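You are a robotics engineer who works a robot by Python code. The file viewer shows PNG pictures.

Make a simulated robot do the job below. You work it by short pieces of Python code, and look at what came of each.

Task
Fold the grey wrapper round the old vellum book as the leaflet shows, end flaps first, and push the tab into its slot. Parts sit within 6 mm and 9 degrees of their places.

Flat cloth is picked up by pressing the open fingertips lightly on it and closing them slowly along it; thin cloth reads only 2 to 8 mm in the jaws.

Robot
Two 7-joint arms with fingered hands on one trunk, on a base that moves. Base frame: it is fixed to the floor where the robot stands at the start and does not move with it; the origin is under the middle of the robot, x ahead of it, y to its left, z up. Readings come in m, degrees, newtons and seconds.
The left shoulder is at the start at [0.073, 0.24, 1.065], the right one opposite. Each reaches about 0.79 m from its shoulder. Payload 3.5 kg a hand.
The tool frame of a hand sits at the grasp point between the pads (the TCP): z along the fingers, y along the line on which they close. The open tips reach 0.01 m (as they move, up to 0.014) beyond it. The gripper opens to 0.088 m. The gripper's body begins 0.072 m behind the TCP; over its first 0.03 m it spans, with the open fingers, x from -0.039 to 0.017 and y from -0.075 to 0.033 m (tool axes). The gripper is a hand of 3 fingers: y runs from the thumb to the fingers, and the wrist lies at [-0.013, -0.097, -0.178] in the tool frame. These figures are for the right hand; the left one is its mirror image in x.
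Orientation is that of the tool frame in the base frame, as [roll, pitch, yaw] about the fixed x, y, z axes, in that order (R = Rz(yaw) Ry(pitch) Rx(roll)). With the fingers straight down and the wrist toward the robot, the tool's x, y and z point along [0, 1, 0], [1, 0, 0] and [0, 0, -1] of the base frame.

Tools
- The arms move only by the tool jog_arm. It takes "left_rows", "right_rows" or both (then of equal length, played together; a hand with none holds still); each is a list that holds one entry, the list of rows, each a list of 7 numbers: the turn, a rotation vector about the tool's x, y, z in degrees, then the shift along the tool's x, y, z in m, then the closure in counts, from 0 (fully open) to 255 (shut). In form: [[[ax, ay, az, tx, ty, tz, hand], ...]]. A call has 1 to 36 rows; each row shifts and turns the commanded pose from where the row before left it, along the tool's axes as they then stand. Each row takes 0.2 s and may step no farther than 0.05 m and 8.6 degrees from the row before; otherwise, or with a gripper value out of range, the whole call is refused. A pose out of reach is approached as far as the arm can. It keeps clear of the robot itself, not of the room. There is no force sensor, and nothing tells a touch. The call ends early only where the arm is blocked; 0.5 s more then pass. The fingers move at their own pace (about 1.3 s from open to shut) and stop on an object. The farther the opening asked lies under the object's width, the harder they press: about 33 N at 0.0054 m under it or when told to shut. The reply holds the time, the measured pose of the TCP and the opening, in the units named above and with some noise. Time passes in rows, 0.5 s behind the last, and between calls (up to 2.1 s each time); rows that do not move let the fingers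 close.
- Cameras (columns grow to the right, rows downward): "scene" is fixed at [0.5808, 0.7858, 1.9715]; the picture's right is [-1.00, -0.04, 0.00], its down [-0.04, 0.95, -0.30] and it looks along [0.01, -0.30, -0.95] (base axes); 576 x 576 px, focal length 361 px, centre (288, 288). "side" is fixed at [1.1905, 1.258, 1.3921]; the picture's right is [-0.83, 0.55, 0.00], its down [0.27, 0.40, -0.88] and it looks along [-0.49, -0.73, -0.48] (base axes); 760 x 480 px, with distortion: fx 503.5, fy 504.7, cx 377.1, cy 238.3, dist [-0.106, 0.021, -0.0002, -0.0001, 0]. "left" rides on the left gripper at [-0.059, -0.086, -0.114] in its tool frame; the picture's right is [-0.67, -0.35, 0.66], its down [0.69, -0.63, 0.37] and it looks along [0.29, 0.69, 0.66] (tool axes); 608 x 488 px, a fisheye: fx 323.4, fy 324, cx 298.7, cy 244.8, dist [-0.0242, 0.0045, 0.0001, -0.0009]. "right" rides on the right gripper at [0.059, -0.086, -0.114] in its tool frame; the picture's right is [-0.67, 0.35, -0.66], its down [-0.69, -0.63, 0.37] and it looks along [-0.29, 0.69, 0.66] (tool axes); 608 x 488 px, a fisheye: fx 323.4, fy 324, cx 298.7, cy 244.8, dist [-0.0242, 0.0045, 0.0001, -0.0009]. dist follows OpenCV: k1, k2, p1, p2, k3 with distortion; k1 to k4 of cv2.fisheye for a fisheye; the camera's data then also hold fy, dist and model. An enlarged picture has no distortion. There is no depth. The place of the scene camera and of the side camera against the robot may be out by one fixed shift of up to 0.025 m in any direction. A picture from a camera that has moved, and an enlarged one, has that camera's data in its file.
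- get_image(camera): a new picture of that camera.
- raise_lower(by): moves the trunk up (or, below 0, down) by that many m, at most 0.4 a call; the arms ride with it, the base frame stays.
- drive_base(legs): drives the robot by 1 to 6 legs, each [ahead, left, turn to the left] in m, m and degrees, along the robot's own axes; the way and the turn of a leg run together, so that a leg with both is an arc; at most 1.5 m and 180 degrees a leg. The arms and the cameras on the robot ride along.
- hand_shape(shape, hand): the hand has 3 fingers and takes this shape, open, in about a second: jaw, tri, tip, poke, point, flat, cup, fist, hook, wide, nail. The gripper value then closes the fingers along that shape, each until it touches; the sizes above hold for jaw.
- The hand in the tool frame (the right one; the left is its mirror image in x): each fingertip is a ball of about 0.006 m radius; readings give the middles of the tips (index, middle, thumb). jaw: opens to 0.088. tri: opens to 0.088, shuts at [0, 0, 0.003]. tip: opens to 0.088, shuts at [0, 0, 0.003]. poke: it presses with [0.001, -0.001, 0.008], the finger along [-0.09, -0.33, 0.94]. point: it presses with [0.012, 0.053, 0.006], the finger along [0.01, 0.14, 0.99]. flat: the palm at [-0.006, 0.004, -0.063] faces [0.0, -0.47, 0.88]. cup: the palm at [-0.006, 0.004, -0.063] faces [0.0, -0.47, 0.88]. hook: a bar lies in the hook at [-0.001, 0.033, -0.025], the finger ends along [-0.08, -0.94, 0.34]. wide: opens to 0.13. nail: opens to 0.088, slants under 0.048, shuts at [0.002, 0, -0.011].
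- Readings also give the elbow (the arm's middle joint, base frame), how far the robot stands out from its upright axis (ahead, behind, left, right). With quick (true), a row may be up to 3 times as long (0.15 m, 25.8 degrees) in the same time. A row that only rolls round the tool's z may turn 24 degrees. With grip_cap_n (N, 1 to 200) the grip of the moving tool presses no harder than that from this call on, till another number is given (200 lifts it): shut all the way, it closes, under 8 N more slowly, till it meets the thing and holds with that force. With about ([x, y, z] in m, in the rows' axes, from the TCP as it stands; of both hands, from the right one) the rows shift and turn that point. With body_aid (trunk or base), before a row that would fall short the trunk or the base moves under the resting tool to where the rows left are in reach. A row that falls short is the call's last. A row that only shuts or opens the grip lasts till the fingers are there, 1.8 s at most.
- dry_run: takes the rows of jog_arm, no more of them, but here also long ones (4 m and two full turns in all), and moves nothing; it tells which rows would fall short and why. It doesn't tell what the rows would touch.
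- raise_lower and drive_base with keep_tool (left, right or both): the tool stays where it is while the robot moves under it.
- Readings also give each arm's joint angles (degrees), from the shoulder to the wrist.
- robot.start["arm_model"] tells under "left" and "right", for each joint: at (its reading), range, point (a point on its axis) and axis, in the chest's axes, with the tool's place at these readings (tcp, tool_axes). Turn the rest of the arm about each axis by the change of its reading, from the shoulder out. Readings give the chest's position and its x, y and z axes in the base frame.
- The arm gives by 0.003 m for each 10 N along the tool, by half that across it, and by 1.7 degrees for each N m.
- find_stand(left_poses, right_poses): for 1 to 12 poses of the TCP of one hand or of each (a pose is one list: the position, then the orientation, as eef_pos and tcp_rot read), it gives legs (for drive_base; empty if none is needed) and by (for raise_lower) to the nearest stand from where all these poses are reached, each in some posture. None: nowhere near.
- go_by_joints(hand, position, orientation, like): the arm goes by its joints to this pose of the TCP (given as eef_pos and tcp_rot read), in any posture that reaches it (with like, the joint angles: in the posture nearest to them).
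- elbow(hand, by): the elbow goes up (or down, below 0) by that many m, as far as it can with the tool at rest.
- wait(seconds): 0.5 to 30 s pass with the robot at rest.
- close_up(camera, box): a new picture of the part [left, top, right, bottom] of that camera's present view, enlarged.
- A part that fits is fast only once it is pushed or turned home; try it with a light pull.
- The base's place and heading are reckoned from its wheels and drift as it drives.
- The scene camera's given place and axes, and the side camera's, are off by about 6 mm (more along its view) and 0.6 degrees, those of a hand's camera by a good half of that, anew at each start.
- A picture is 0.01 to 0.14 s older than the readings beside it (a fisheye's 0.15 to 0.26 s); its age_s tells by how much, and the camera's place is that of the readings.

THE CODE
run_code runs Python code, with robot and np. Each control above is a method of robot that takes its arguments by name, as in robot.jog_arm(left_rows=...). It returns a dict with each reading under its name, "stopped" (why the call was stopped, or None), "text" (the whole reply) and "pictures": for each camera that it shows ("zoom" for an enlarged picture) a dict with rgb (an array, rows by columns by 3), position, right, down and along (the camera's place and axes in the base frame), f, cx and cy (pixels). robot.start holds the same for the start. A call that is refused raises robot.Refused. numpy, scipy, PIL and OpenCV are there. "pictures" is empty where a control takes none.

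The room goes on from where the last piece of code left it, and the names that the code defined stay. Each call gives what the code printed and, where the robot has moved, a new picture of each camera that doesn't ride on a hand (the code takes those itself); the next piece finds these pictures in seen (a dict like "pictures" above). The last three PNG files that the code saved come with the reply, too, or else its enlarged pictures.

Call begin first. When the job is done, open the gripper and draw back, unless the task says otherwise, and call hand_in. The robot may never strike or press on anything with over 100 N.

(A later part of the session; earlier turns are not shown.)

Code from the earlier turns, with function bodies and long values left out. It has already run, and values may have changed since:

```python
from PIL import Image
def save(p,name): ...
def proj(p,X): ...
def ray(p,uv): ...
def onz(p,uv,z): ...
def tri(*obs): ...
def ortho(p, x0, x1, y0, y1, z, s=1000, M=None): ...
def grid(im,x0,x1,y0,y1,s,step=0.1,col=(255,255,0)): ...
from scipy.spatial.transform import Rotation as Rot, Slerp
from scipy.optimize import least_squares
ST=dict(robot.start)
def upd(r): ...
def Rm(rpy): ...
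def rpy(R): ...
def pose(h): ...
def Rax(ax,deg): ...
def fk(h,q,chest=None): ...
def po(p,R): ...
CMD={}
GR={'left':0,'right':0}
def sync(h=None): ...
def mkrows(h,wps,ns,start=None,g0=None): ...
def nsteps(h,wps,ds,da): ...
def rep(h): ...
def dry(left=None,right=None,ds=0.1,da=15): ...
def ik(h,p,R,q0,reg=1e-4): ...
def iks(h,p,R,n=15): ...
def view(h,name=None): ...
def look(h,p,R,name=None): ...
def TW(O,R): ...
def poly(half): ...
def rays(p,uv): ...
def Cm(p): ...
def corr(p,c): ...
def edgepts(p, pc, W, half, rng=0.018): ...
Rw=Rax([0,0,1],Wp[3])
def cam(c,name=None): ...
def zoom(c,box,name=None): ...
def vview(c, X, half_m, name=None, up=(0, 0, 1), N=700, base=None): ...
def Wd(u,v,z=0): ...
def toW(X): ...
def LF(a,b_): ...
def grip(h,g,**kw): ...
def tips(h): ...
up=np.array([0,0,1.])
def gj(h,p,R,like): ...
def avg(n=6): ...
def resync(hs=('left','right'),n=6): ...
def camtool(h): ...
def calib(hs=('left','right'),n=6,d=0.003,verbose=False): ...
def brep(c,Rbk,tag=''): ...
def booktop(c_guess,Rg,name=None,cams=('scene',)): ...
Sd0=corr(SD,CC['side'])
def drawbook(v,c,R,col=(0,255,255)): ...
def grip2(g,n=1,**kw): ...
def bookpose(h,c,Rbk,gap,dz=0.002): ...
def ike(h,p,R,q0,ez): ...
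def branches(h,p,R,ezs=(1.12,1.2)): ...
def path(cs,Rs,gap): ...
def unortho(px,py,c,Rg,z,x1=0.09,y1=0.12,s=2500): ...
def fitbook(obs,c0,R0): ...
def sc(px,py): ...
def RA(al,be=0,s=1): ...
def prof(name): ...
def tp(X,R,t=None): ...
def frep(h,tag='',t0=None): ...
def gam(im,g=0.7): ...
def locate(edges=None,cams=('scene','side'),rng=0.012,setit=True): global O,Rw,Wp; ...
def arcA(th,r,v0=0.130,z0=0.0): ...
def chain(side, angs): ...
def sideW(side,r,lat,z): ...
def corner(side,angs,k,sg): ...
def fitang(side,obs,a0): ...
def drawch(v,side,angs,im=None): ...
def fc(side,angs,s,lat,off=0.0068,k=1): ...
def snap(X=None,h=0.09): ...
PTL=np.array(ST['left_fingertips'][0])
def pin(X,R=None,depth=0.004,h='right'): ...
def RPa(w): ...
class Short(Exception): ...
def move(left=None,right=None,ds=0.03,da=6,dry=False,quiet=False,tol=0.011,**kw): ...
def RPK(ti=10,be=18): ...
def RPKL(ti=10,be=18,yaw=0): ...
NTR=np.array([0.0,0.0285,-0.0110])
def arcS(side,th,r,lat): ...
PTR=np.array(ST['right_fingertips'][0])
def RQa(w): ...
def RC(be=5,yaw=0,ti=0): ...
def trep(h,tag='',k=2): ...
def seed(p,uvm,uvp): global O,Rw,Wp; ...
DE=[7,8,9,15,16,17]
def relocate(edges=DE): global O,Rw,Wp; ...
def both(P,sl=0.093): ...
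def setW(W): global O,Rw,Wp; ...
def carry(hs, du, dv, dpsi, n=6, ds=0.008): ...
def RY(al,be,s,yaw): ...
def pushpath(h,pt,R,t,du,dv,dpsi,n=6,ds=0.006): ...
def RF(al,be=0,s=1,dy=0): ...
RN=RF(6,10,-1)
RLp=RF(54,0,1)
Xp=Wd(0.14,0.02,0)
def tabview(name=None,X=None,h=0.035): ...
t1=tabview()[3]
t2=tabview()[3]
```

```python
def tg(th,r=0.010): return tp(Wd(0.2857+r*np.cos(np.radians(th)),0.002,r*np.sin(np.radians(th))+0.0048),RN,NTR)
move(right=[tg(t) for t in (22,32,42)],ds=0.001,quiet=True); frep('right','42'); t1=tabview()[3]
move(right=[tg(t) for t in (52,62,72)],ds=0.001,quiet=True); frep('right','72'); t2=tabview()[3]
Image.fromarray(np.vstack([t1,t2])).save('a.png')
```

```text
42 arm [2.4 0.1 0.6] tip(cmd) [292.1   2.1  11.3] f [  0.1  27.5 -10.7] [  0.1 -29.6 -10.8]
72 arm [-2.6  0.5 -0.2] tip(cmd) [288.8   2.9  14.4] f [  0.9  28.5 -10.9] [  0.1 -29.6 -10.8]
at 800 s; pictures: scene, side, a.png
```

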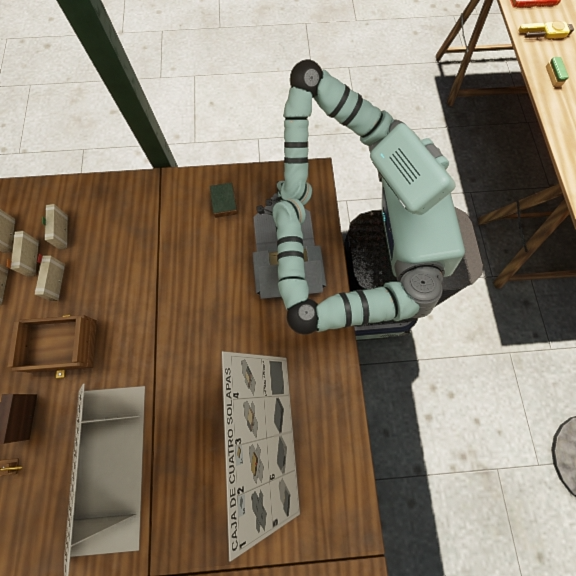

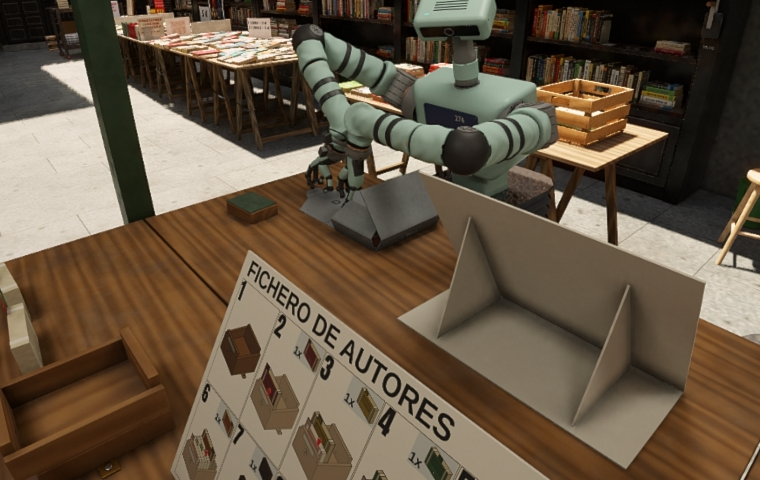

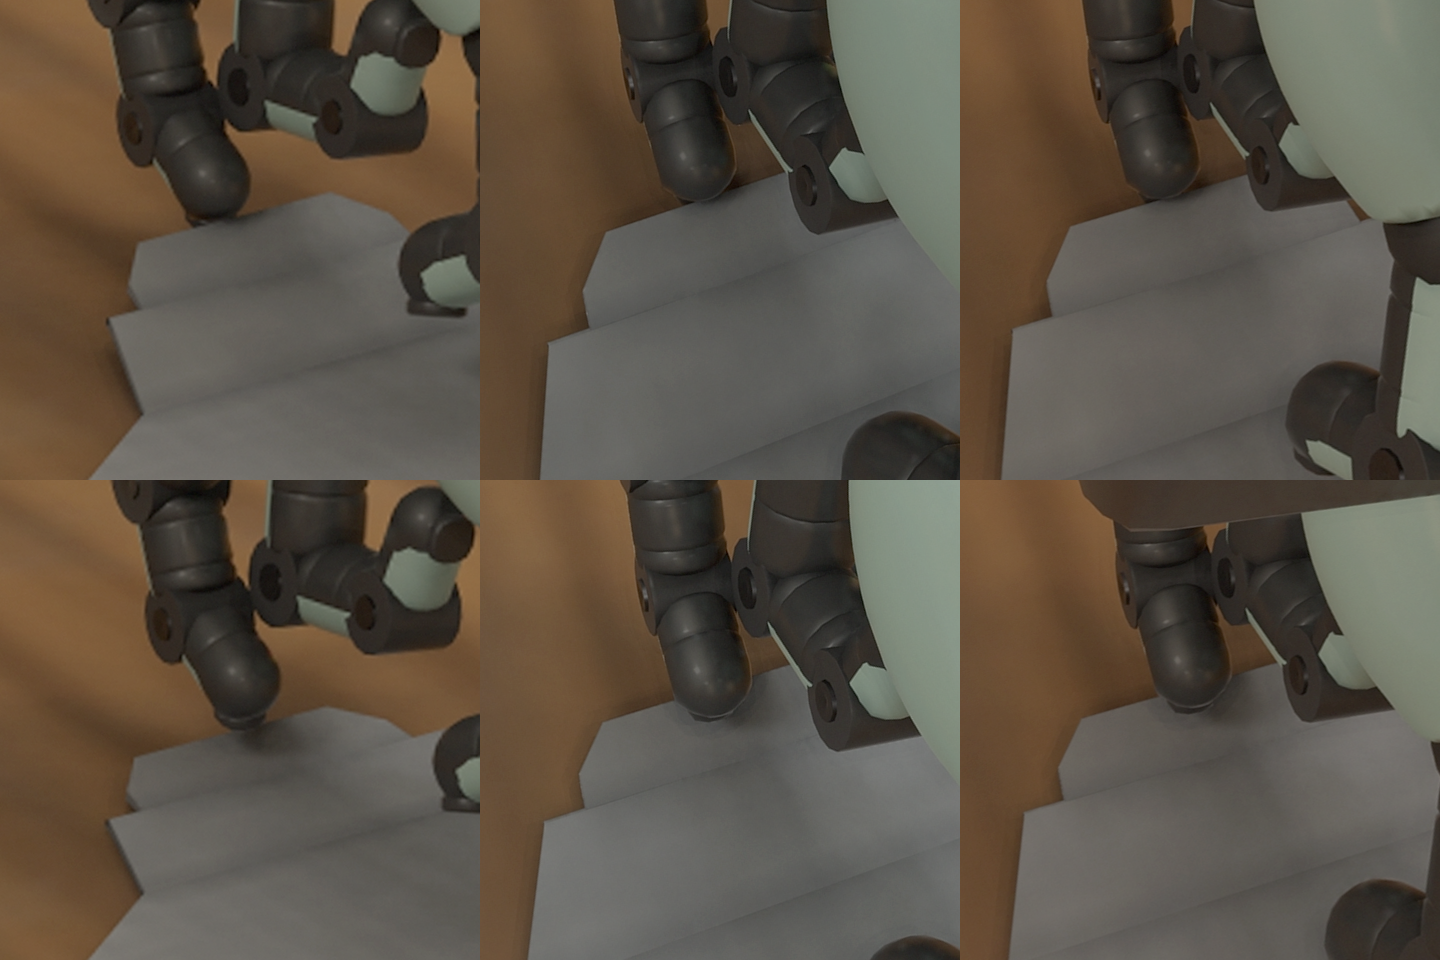

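```python
move(right=[tp(Wd(0.30,0.002,0.02),RN,NTR),tp(Wd(0.308,0.002,0.012),RN,NTR)],ds=0.005,quiet=True)
def avg(h,n=4,k=0):
    E=[];F=[]
    for i in range(n):
        upd(robot.wait(seconds=0.5)); p,R=pose(h); f=np.array(ST[h+'_fingertips'])
        E.append((p-CMD[h][0])@Rw*1000); F.append(f[k]*1000)
    E=np.array(E);F=np.array(F); print(h,'arm',E.mean(0).round(1),'sd',E.std(0).round(1),'f',F.mean(0).round(1),'sd',F.std(0).round(1),'tipW',(toW(CMD[h][0]+CMD[h][1]@F.mean(0)/1000)*1000+E.mean(0)).round(1),'rot',np.degrees(Rot.from_matrix(R@CMD[h][1].T).as_rotvec()@Rw).round(2))
avg('left')
move(left=tp(Xp+up*0.012,RLp,PTL),ds=0.003,quiet=True); avg('left')
locate(DE)
tv=tabview('a.png')
```

```text
left arm [-5.5  0.2  4.5] sd [0.3 0.1 0.6] f [-11.6  52.6  -0.2] sd [0.6 0.2 0.4] tipW [134.5  19.5   6.1] rot [0.4  0.9  0.61]
left arm [-2.5 -0.6 -0.4] sd [0.  0.  0.1] f [-10.9  51.4  -0.4] sd [0. 0. 0.] tipW [138.   18.   12.4] rot [-0.   -0.    0.51]
wrapper [  0.579    0.3872   0.8617 -81.1945] shift [-3.6  0.8  0. ] -0.09 n 64 med 0.21
at 806 s; pictures: scene, side, a.png
```

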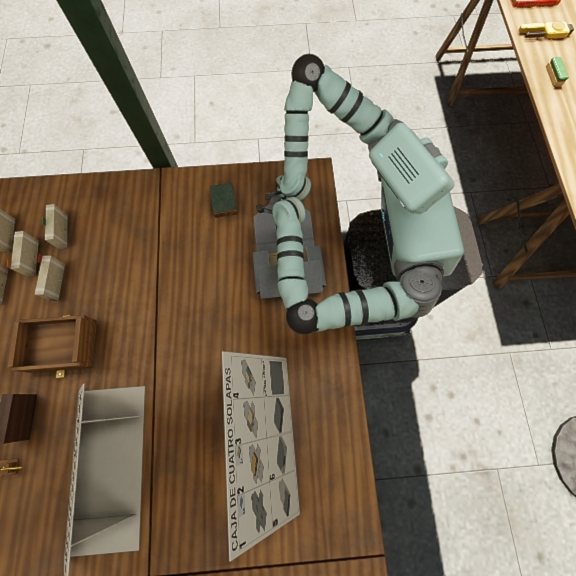

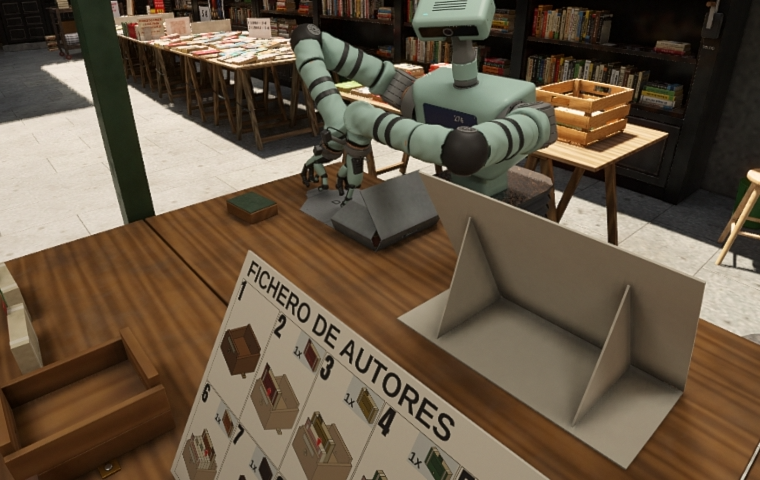

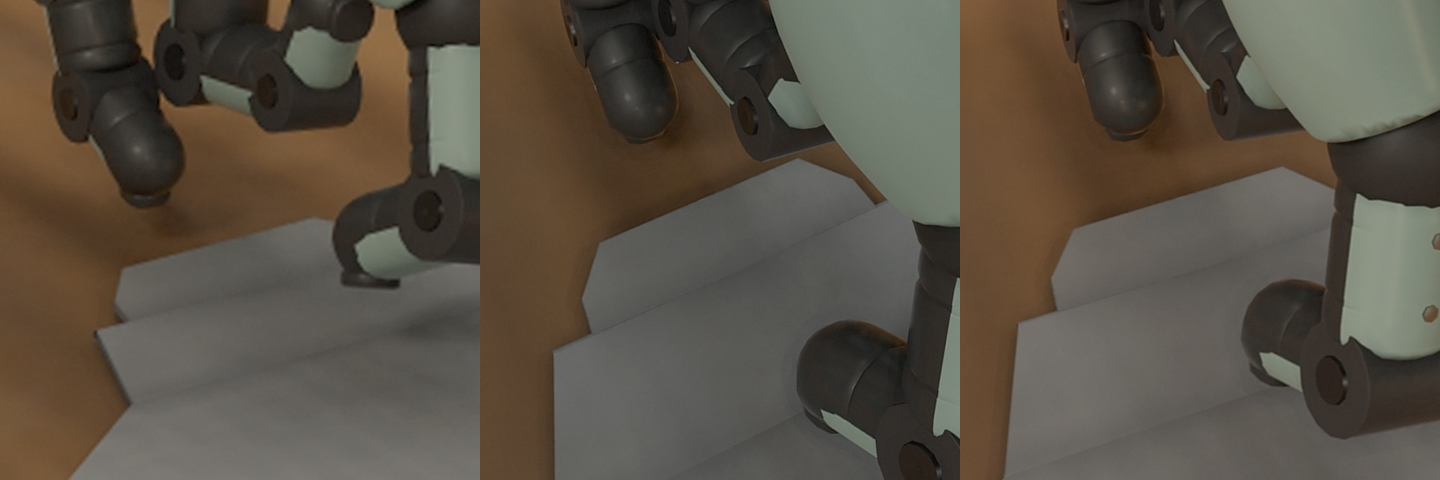

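```python
LN,LT=0.0247,0.0129
def tabpts(a,hinge=(0.261,-0.0008),a0=0,off=0.00075):
    # a=(phi,tau,du,dv); returns dict of corners on the inner face
    ph,ta,du,dv=a; H=np.array([hinge[0]+du,hinge[1]]); d1=np.radians(a0+ph); d2=d1+np.radians(ta)
    e=lambda t:np.array([np.cos(t),np.sin(t)]); nn=lambda t:np.array([-np.sin(t),np.cos(t)])*off
    K=H+LN*e(d1); T=K+LT*e(d2); out={}
    for n,P,w in(('H',H+nn(np.radians(a0)),0.0405),('K',K+nn(d1),0.0305),('T',T+nn(d2),0.0173)):
        for s,c in((1,'+'),(-1,'-')): out[n+c]=Wd(P[0],dv+s*w,P[1])
    return out
def fittab(obs,a0=(5,15,0,0)):
    def f(a):
        P=tabpts(a); return np.r_[np.concatenate([np.cross(P[n]-ray(p,uv)[0],ray(p,uv)[1]) for p,uv,n in obs])*1000,a[2]*100,a[3]*100]
    s=least_squares(f,np.array(a0,float),x_scale=[1,1,.001,.001]); P=tabpts(s.x)
    print('phi,tau',s.x[:2].round(1),'du,dv',(s.x[2:]*1000).round(1),'res',np.abs(s.fun).max().round(1),'tip',(toW((P['T+']+P['T-'])/2)*1000).round(1),'K',(toW((P['K+']+P['K-'])/2)*1000).round(1)); return s.x
a,b,c,_=tv
fittab([(a,(122,268),'T+'),(a,(315,218),'T-'),(a,(96,331),'K+'),(a,(129,402),'H+')])
fittab([(b,(120,242),'T+'),(b,(319,159),'T-'),(b,(75,351),'K+'),(c,(113,229),'T+'),(c,(322,167),'T-'),(c,(59,323),'K+'),(a,(122,268),'T+'),(a,(315,218),'T-'),(a,(96,331),'K+'),(a,(129,402),'H+')])
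```

```text
phi,tau [-0.7 10.6] du,dv [-1.2 -0.4] res 0.4 tip [297.   -0.4   1.9] K [284.5  -0.4  -0.4]
phi,tau [0.1 8.3] du,dv [ 0.5 -0.6] res 1.5 tip [298.9  -0.6   1.9] K [286.2  -0.6   0. ]
at 806 s; pictures: none, as the robot has not moved
```

```python
RLp=RF(48,0,1); Xp=Wd(0.16,0.015,0); RN=RF(24,10,-1)
move(right=tp(Wd(0.312,0.0,0.014),RN,NTR),ds=0.005,quiet=True)
move(left=[tp(Xp+up*0.012,RLp,PTL)],ds=0.01,quiet=True)
move(left=tp(Xp+up*0.000,RLp,PTL),ds=0.003,quiet=True); avg('left',2)
move(right=tp(Wd(0.310,0.0,0.008),RN,NTR),ds=0.003,quiet=True); avg('right',3)
move(right=tp(Wd(0.309,0.0,0.003),RN,NTR),ds=0.002,quiet=True); avg('right',3)
tv=tabview('a.png')
```

```text
left arm [-3.6 -0.5  5.1] sd [1.1 0.2 0. ] f [-10.9  49.    2.1] sd [0.4 0.4 0.4] tipW [160.5  13.1   5.9] rot [0.49 1.1  0.6 ]
right arm [-0.3 -0.5  1. ] sd [0.8 0.2 0.5] f [  0.9  28.5 -10.9] sd [0. 0. 0.] tipW [309.6   0.4   9. ] rot [-0.1   0.   -0.31]
right arm [-1.7  0.3  1. ] sd [0.1 0.1 0. ] f [  0.5  28.3 -10.9] sd [0.6 0.3 0. ] tipW [307.1   0.8   4. ] rot [-0.1   0.   -0.31]
at 818 s; pictures: scene, side, a.png
```

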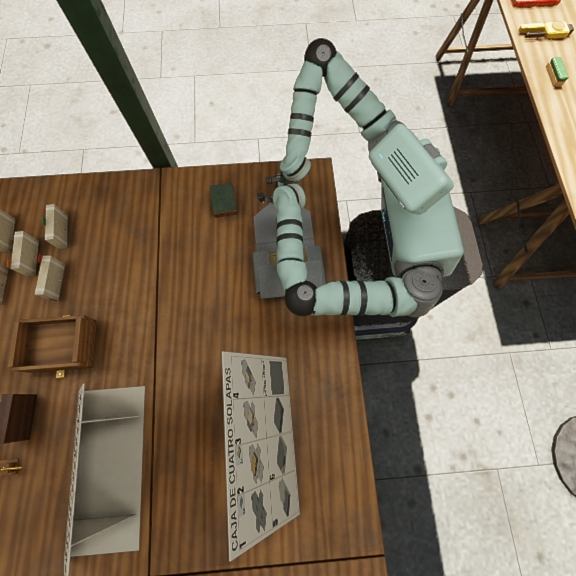

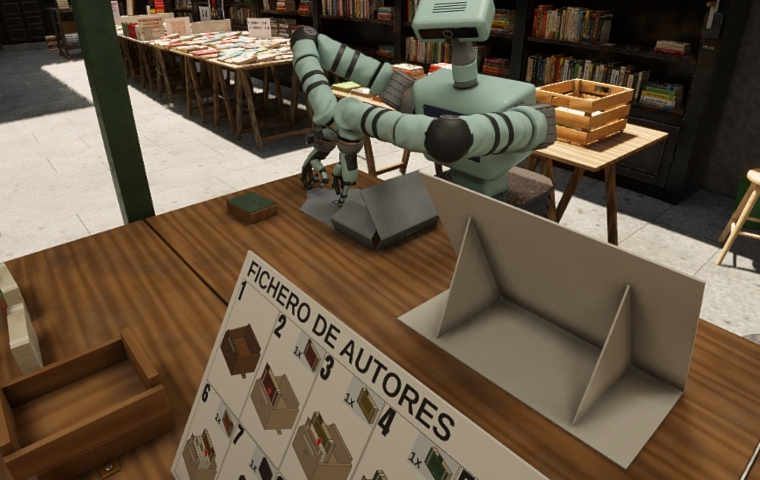

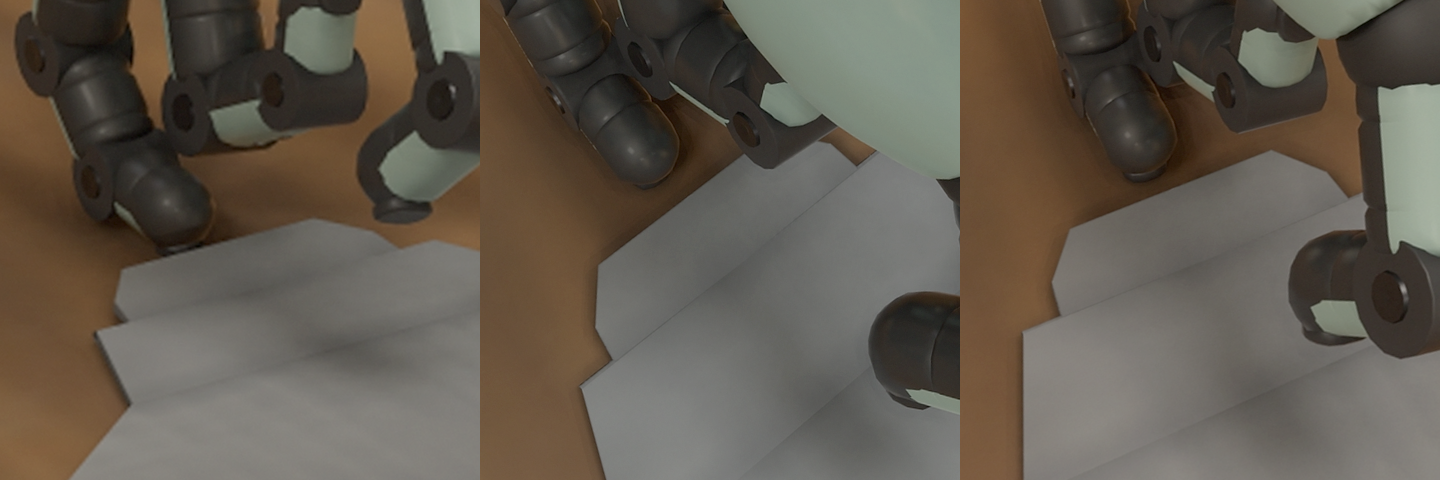

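```python
def tg(ta,ph=0,ov=0.002):
    K=np.array([0.2605,-0.0008])+LN*np.array([np.cos(np.radians(ph)),np.sin(np.radians(ph))]); T=K+LT*np.array([np.cos(np.radians(ph+ta)),np.sin(np.radians(ph+ta))])
    c=T+[0.0035+0.001-ov,0.004-0.001]; return tp(Wd(c[0],0,c[1]),RN,NTR)
path=[tp(Wd(0.305,0,0.0025),RN,NTR),tp(Wd(0.2995,0,0.0027),RN,NTR)]+[tg(t,0,o) for t,o in[(15,0.003),(28,0.003),(40,0.003),(52,0.0028),(62,0.0025),(70,0.0025)]]
move(right=path,ds=0.0015,quiet=True); frep('right')
tv=tabview('a.png')
```

```text
arm [-1.5 -0.8  1.4] tip(cmd) [290.   -0.3  14.6] f [ -0.3  26.9 -10.6] [  0.1 -29.6 -10.8]
at 823 s; pictures: scene, side, a.png
```

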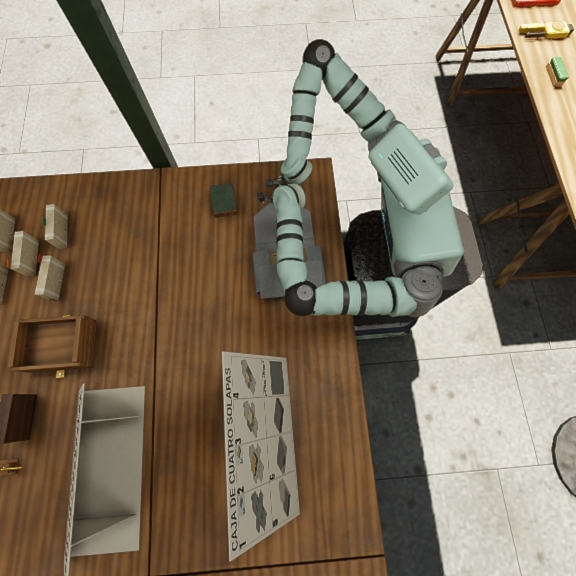

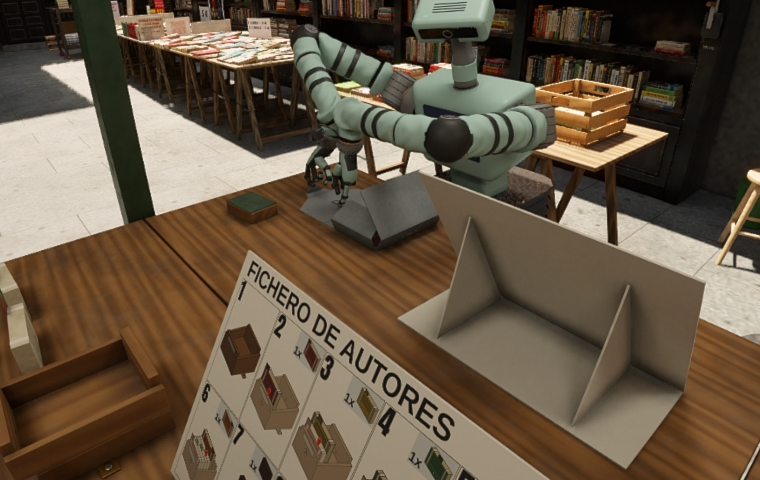

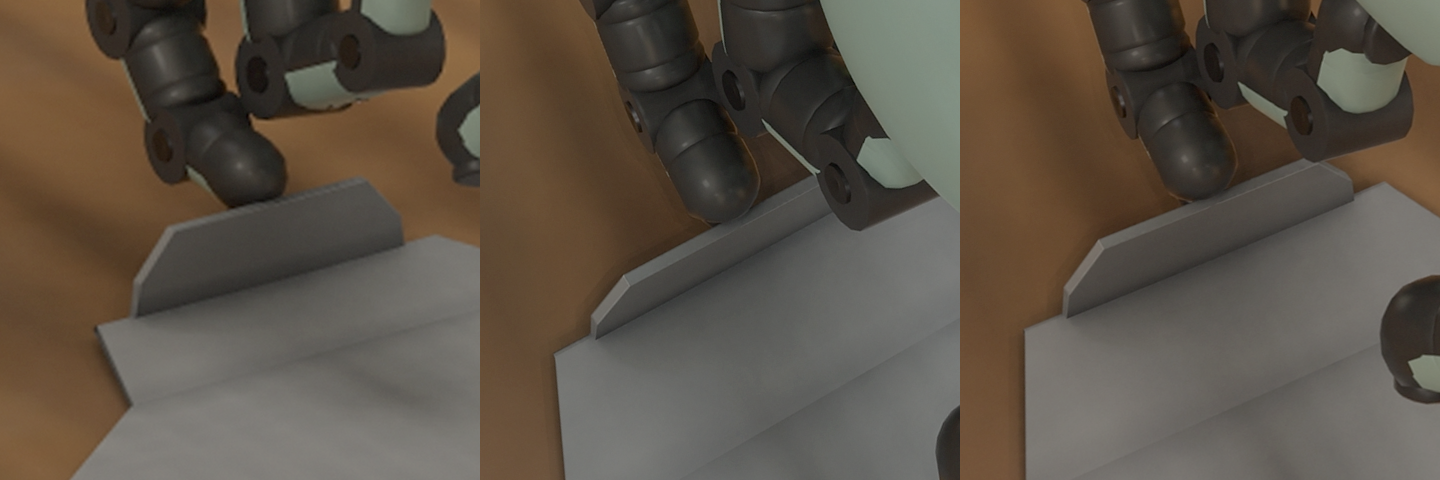

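```python
a,b,c,_=tv
s=fittab([(b,(149,279),'T+'),(b,(75,354),'K+'),(c,(147,245),'T+'),(c,(356,164),'T-'),(c,(66,329),'K+'),(a,(173,230),'T+'),(a,(366,181),'T-'),(a,(97,326),'K+'),(a,(132,403),'H+')],(2,80,0,0))
avg('right',2)
```

```text
phi,tau [-0.3 84.8] du,dv [ 1.1 -1.1] res 1.9 tip [287.3  -1.1  12. ] K [286.8  -1.1  -0.2]
right arm [-1.3 -0.7  1.3] sd [0.1 0.  0. ] f [ -0.3  28.5 -11. ] sd [0.1 0.5 0.2] tipW [290.4  -1.   15.6] rot [-0.1   0.   -0.31]
at 824 s; pictures: scene, side
```

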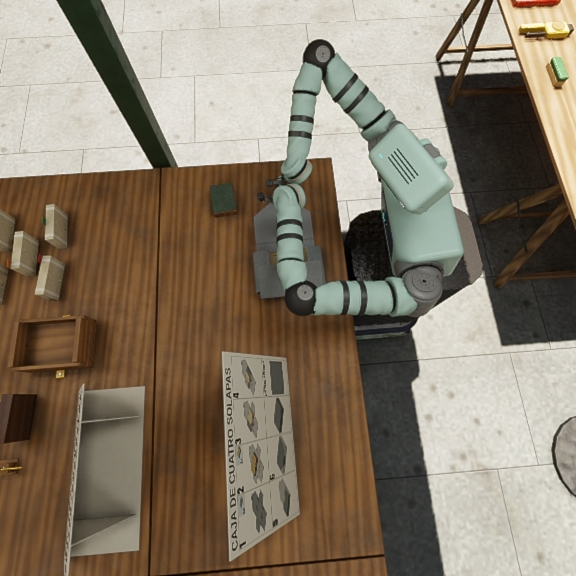

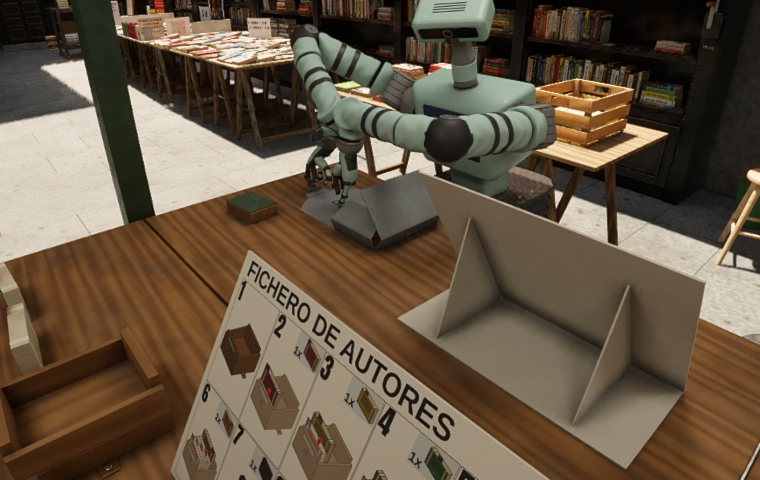

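```python
def nl(u,z): return tp(Wd(u+0.0013,0,z-0.0013),RN,NTR)
move(right=[nl(0.2875,0.0150),nl(0.2855,0.0138),nl(0.2845,0.0128)],ds=0.001,quiet=True); frep('right'); tv1=tabview()
move(right=[nl(0.288,0.016),nl(0.298,0.021),nl(0.308,0.022)],ds=0.003,quiet=True); tv=tabview()
Image.fromarray(np.vstack([tv1[3],tv[3]])).save('a.png')
```

```text
arm [-0.8 -0.1  2.4] tip(cmd) [285.3  -0.2  11.5] f [ -0.2  28.  -10.8] [  0.1 -29.6 -10.8]
at 829 s; pictures: scene, side, a.png
```

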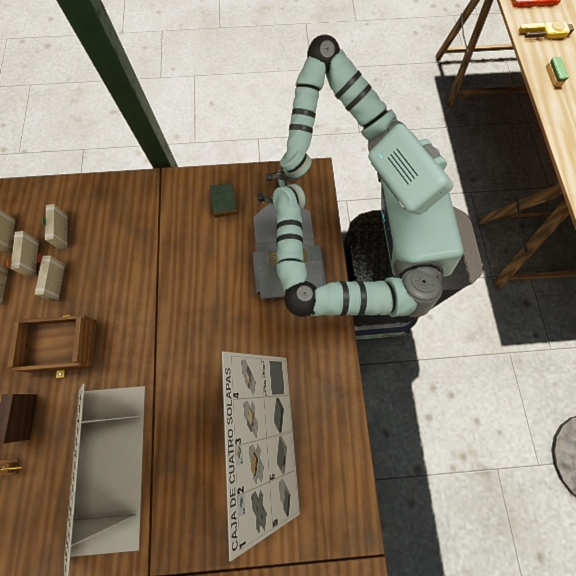

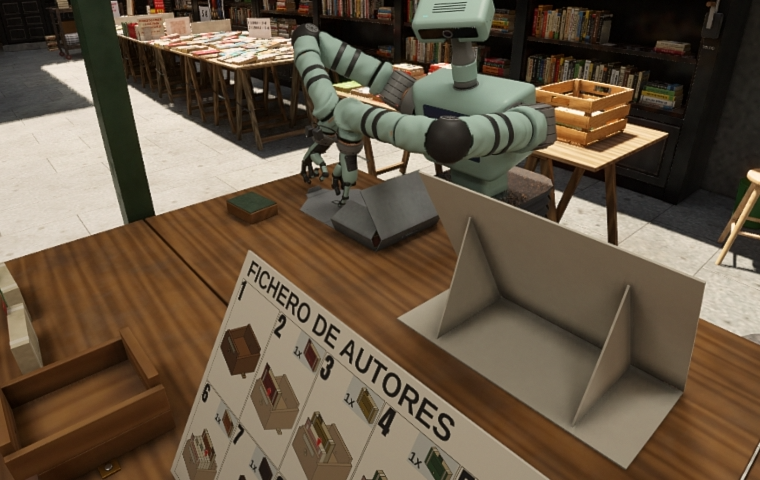

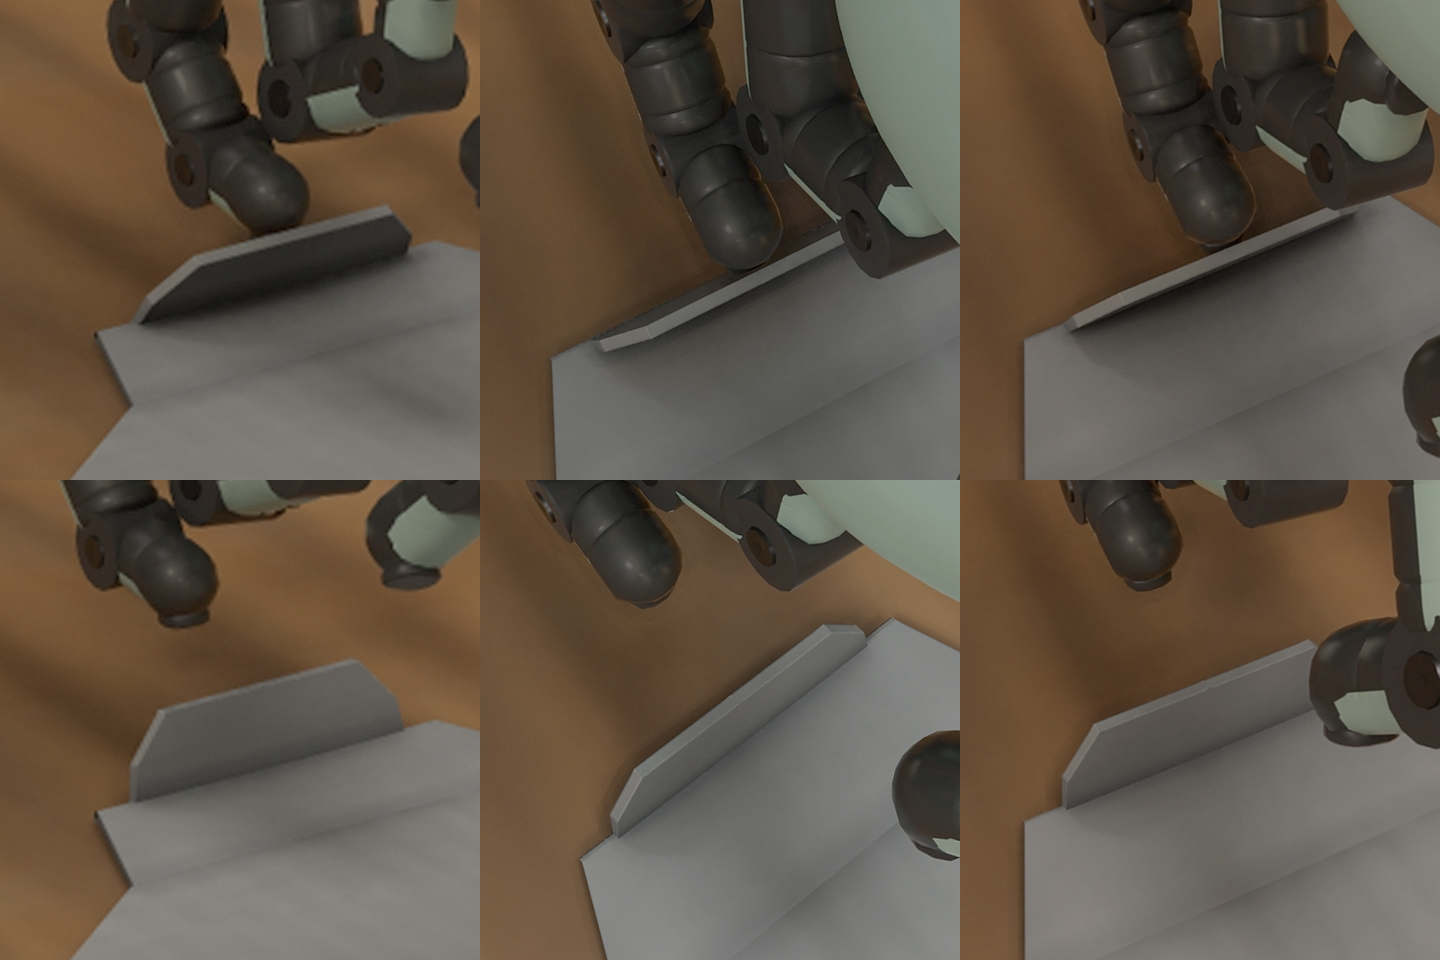

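```python
a,b,c,_=tv1
s=fittab([(b,(172,337),'T+'),(b,(73,358),'K+'),(c,(163,302),'T+'),(c,(382,214),'T-'),(c,(65,340),'K+'),(a,(200,263),'T+'),(a,(392,213),'T-'),(a,(97,332),'K+'),(a,(133,404),'H+')],(2,120,0,0))
a,b,c,_=tv
s=fittab([(b,(162,293),'T+'),(b,(350,149),'T-'),(b,(102,379),'K+'),(c,(140,249),'T+'),(c,(65,342),'K+'),(a,(165,232),'T+'),(a,(357,182),'T-'),(a,(97,331),'K+'),(a,(133,404),'H+')],(2,80,0,0))
```

```text
phi,tau [ -0.8 119.5] du,dv [-0.1 -0.2] res 1.6 tip [278.7  -0.2   9.8] K [285.6  -0.2  -0.4]
phi,tau [-1.5 80.2] du,dv [ 0.1 -0.8] res 1.3 tip [287.6  -0.8  11.4] K [285.8  -0.8  -0.7]
at 829 s; pictures: none, as the robot has not moved
```

```python
move(right=[nl(0.296,0.016),nl(0.2905,0.0153),nl(0.2875,0.0148),nl(0.2845,0.0128),nl(0.2825,0.0113),nl(0.2808,0.0100)],ds=0.0015,quiet=True); frep('right'); tv1=tabview()
move(right=[nl(0.284,0.015),nl(0.292,0.021),nl(0.308,0.022)],ds=0.003,quiet=True); tv=tabview()
Image.fromarray(np.vstack([tv1[3],tv[3]])).save('a.png')
```

```text
arm [-0.1 -1.1  2.9] tip(cmd) [282.8  -0.4   8.2] f [ -0.5  29.3 -10.9] [  0.1 -29.6 -10.8]
at 837 s; pictures: scene, side, a.png
```

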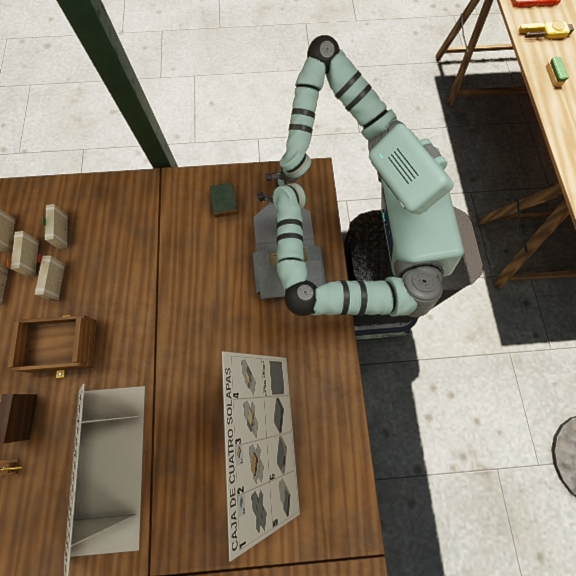

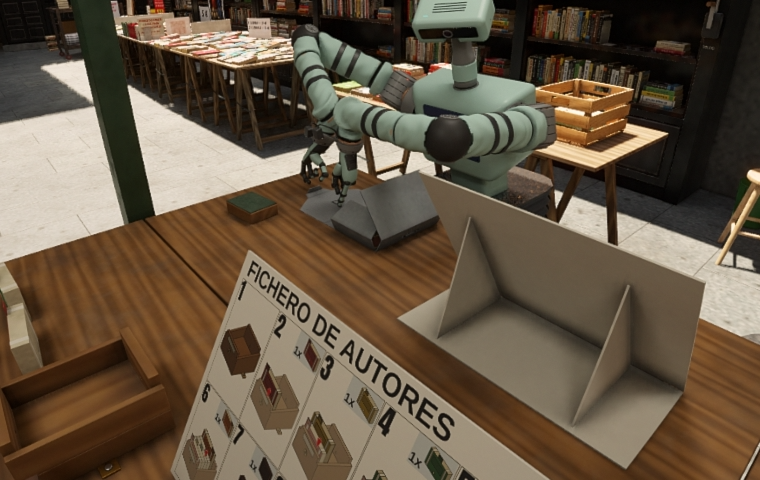

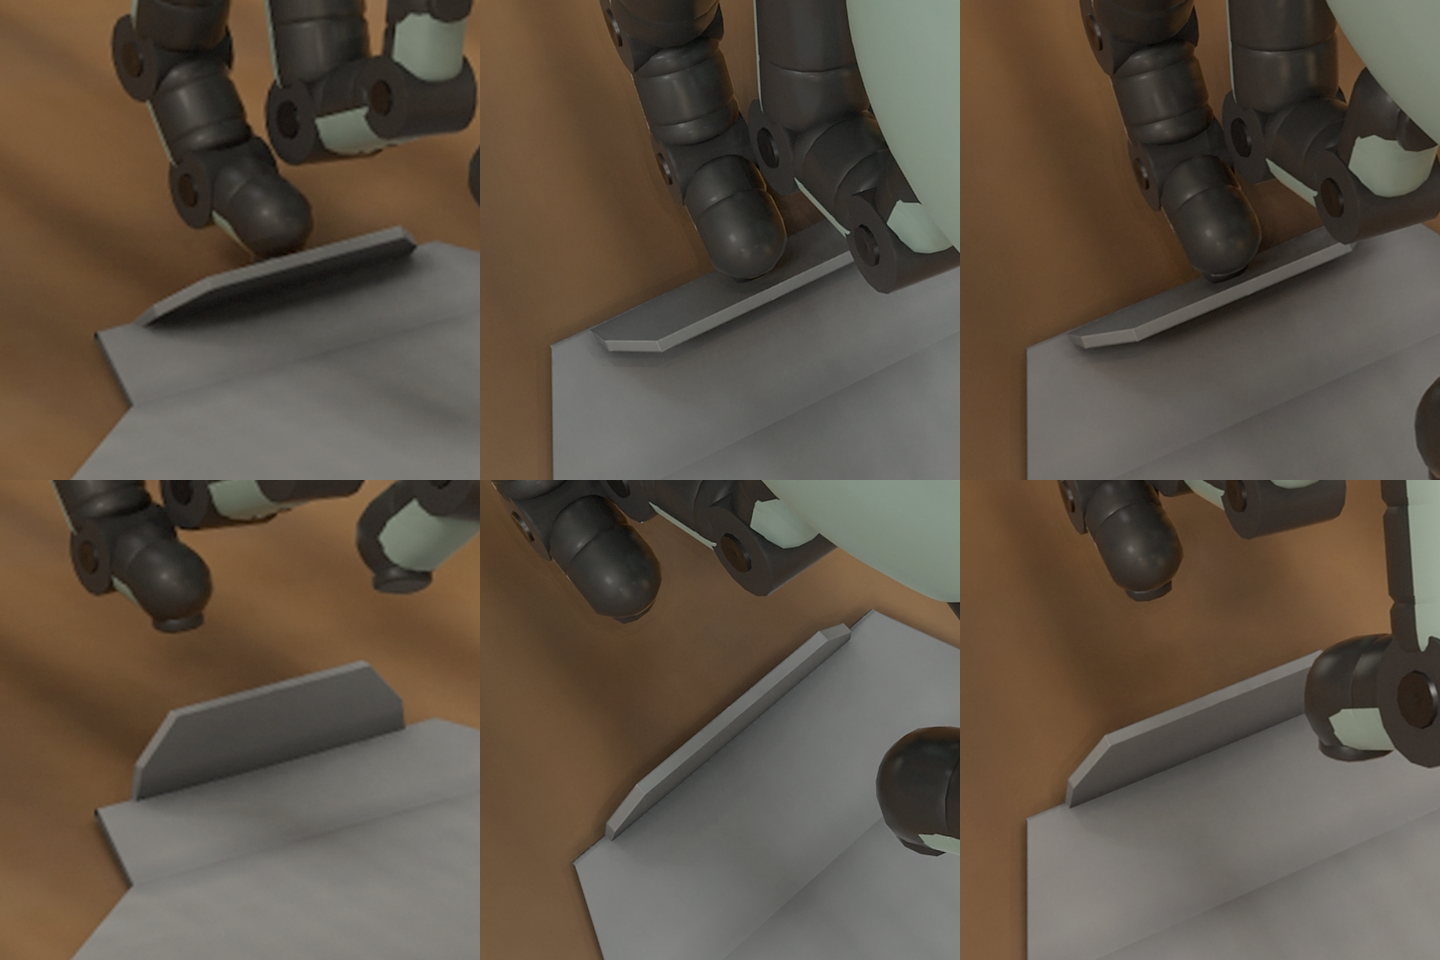

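```python
a,b,c,_=tv1
s=fittab([(b,(184,351),'T+'),(b,(72,347),'K+'),(c,(180,341),'T+'),(c,(67,350),'K+'),(a,(212,288),'T+'),(a,(404,237),'T-'),(a,(97,332),'K+'),(a,(133,404),'H+')],(2,130,0,0))
a,b,c,_=tv
s=fittab([(b,(166,311),'T+'),(b,(350,160),'T-'),(b,(94,381),'K+'),(c,(154,261),'T+'),(c,(68,339),'K+'),(a,(177,235),'T+'),(a,(368,185),'T-'),(a,(97,330),'K+'),(a,(133,404),'H+')],(2,80,0,0))
```

```text
phi,tau [ -1.4 140.7] du,dv [-0.1 -0.6] res 0.9 tip [275.4  -0.6   6.4] K [285.6  -0.6  -0.7]
phi,tau [-1.4 93.8] du,dv [ 0.8 -0.7] res 1.3 tip [285.2  -0.7  11.5] K [286.5  -0.7  -0.7]
at 837 s; pictures: none, as the robot has not moved
```

```python
move(right=[nl(0.296,0.016),nl(0.2895,0.0153),nl(0.2845,0.0128),nl(0.2825,0.0113),nl(0.2808,0.0100),nl(0.2801,0.0090)],ds=0.0015,quiet=True); frep('right')
move(right=[nl(0.284,0.015),nl(0.292,0.021),nl(0.302,0.015),nl(0.298,0.0052)],ds=0.003,quiet=True); tv1=tabview()
def nk(ph,a,b):
    c,s_=np.cos(np.radians(ph)),np.sin(np.radians(ph)); return nl(0.2608+a*c-b*s_,-0.0008+a*s_+b*c)
path=[nk(0,0.0325,0.0058),nk(0,0.0285,0.0058),nk(8,0.0285,0.005),nk(16,0.0287,0.004),nk(25,0.029,0.003),nk(35,0.029,0.0018),nk(45,0.029,0.0005)]
move(right=path,ds=0.0015,quiet=True); frep('right'); tv=tabview(X=Wd(0.28,0.0,0.012))
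Image.fromarray(np.vstack([tv1[3],tv[3]])).save('a.png')
```

```text
arm [ 0.4 -1.1  3. ] tip(cmd) [282.6  -0.1   7.2] f [ -0.2  29.8 -11.1] [  0.1 -29.6 -10.8]
 arm [-2.2  0.6  2.4] tip(cmd) [282.1  -0.1  19.1] f [  0.   28.2 -11.2] [  0.1 -29.6 -10.8]
at 850 s; pictures: scene, side, a.png
```

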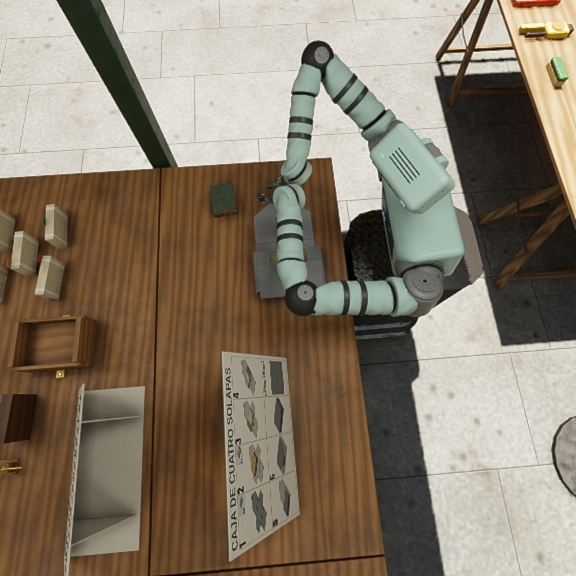

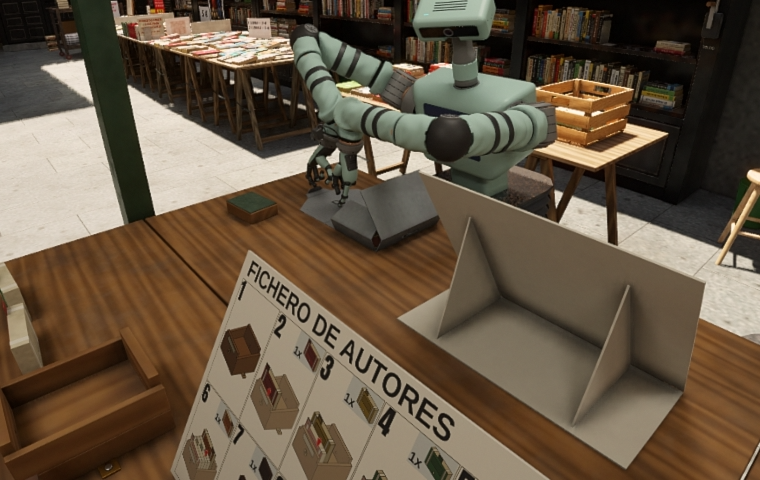

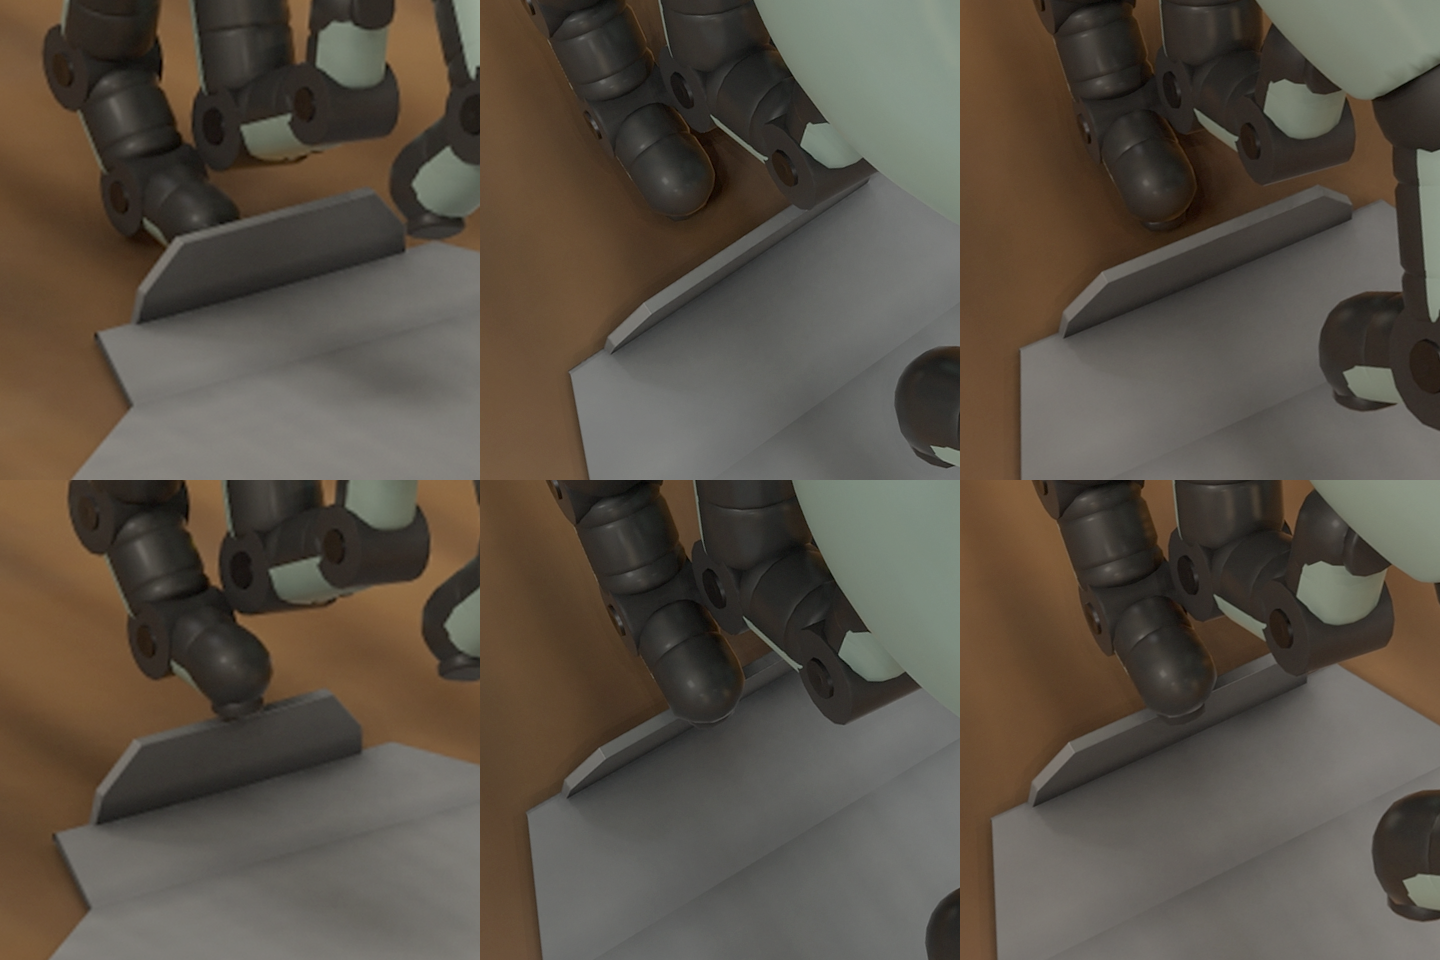

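```python
RN=RF(18,4,-1); VS=-0.0315
def nl(u,z,v=None): return tp(Wd(u+0.0013,VS if v is None else v,z-0.0013),RN,NTR)
move(right=[nl(0.285,0.028,0),nl(0.30,0.028,-0.015),nl(0.297,0.012),nl(0.295,0.0032)],ds=0.006,quiet=True); avg('right',2)
tv1=tabview(X=Wd(0.283,-0.015,0.006))
def sh(ph,ov): return nl(0.2608+(LN-ov)*np.cos(np.radians(ph))+0.004,-0.0008+(LN-ov)*np.sin(np.radians(ph))+0.0052)
path=[nl(0.290,0.0032),nl(0.286,0.0034)]+[sh(p,o) for p,o in[(3,0.0035),(10,0.0035),(20,0.0035),(30,0.0033),(40,0.003),(50,0.0028)]]
move(right=path,ds=0.002,quiet=True); frep('right'); tv=tabview(X=Wd(0.278,-0.01,0.012))
Image.fromarray(np.vstack([tv1[3],tv[3]])).save('a.png')
```

```text
right arm [-2.1  0.1  1.6] sd [0.3 0.7 0.1] f [  0.5  27.8 -11. ] sd [1.2 0.2 0.6] tipW [293.5 -30.9   3.8] rot [-0.2  -0.5  -0.04]
 arm [-2.  -0.6  2. ] tip(cmd) [279.8 -32.3  20.6] f [ -0.7  27.9 -11.6] [  0.1 -29.6 -10.8]
at 857 s; pictures: scene, side, a.png
```

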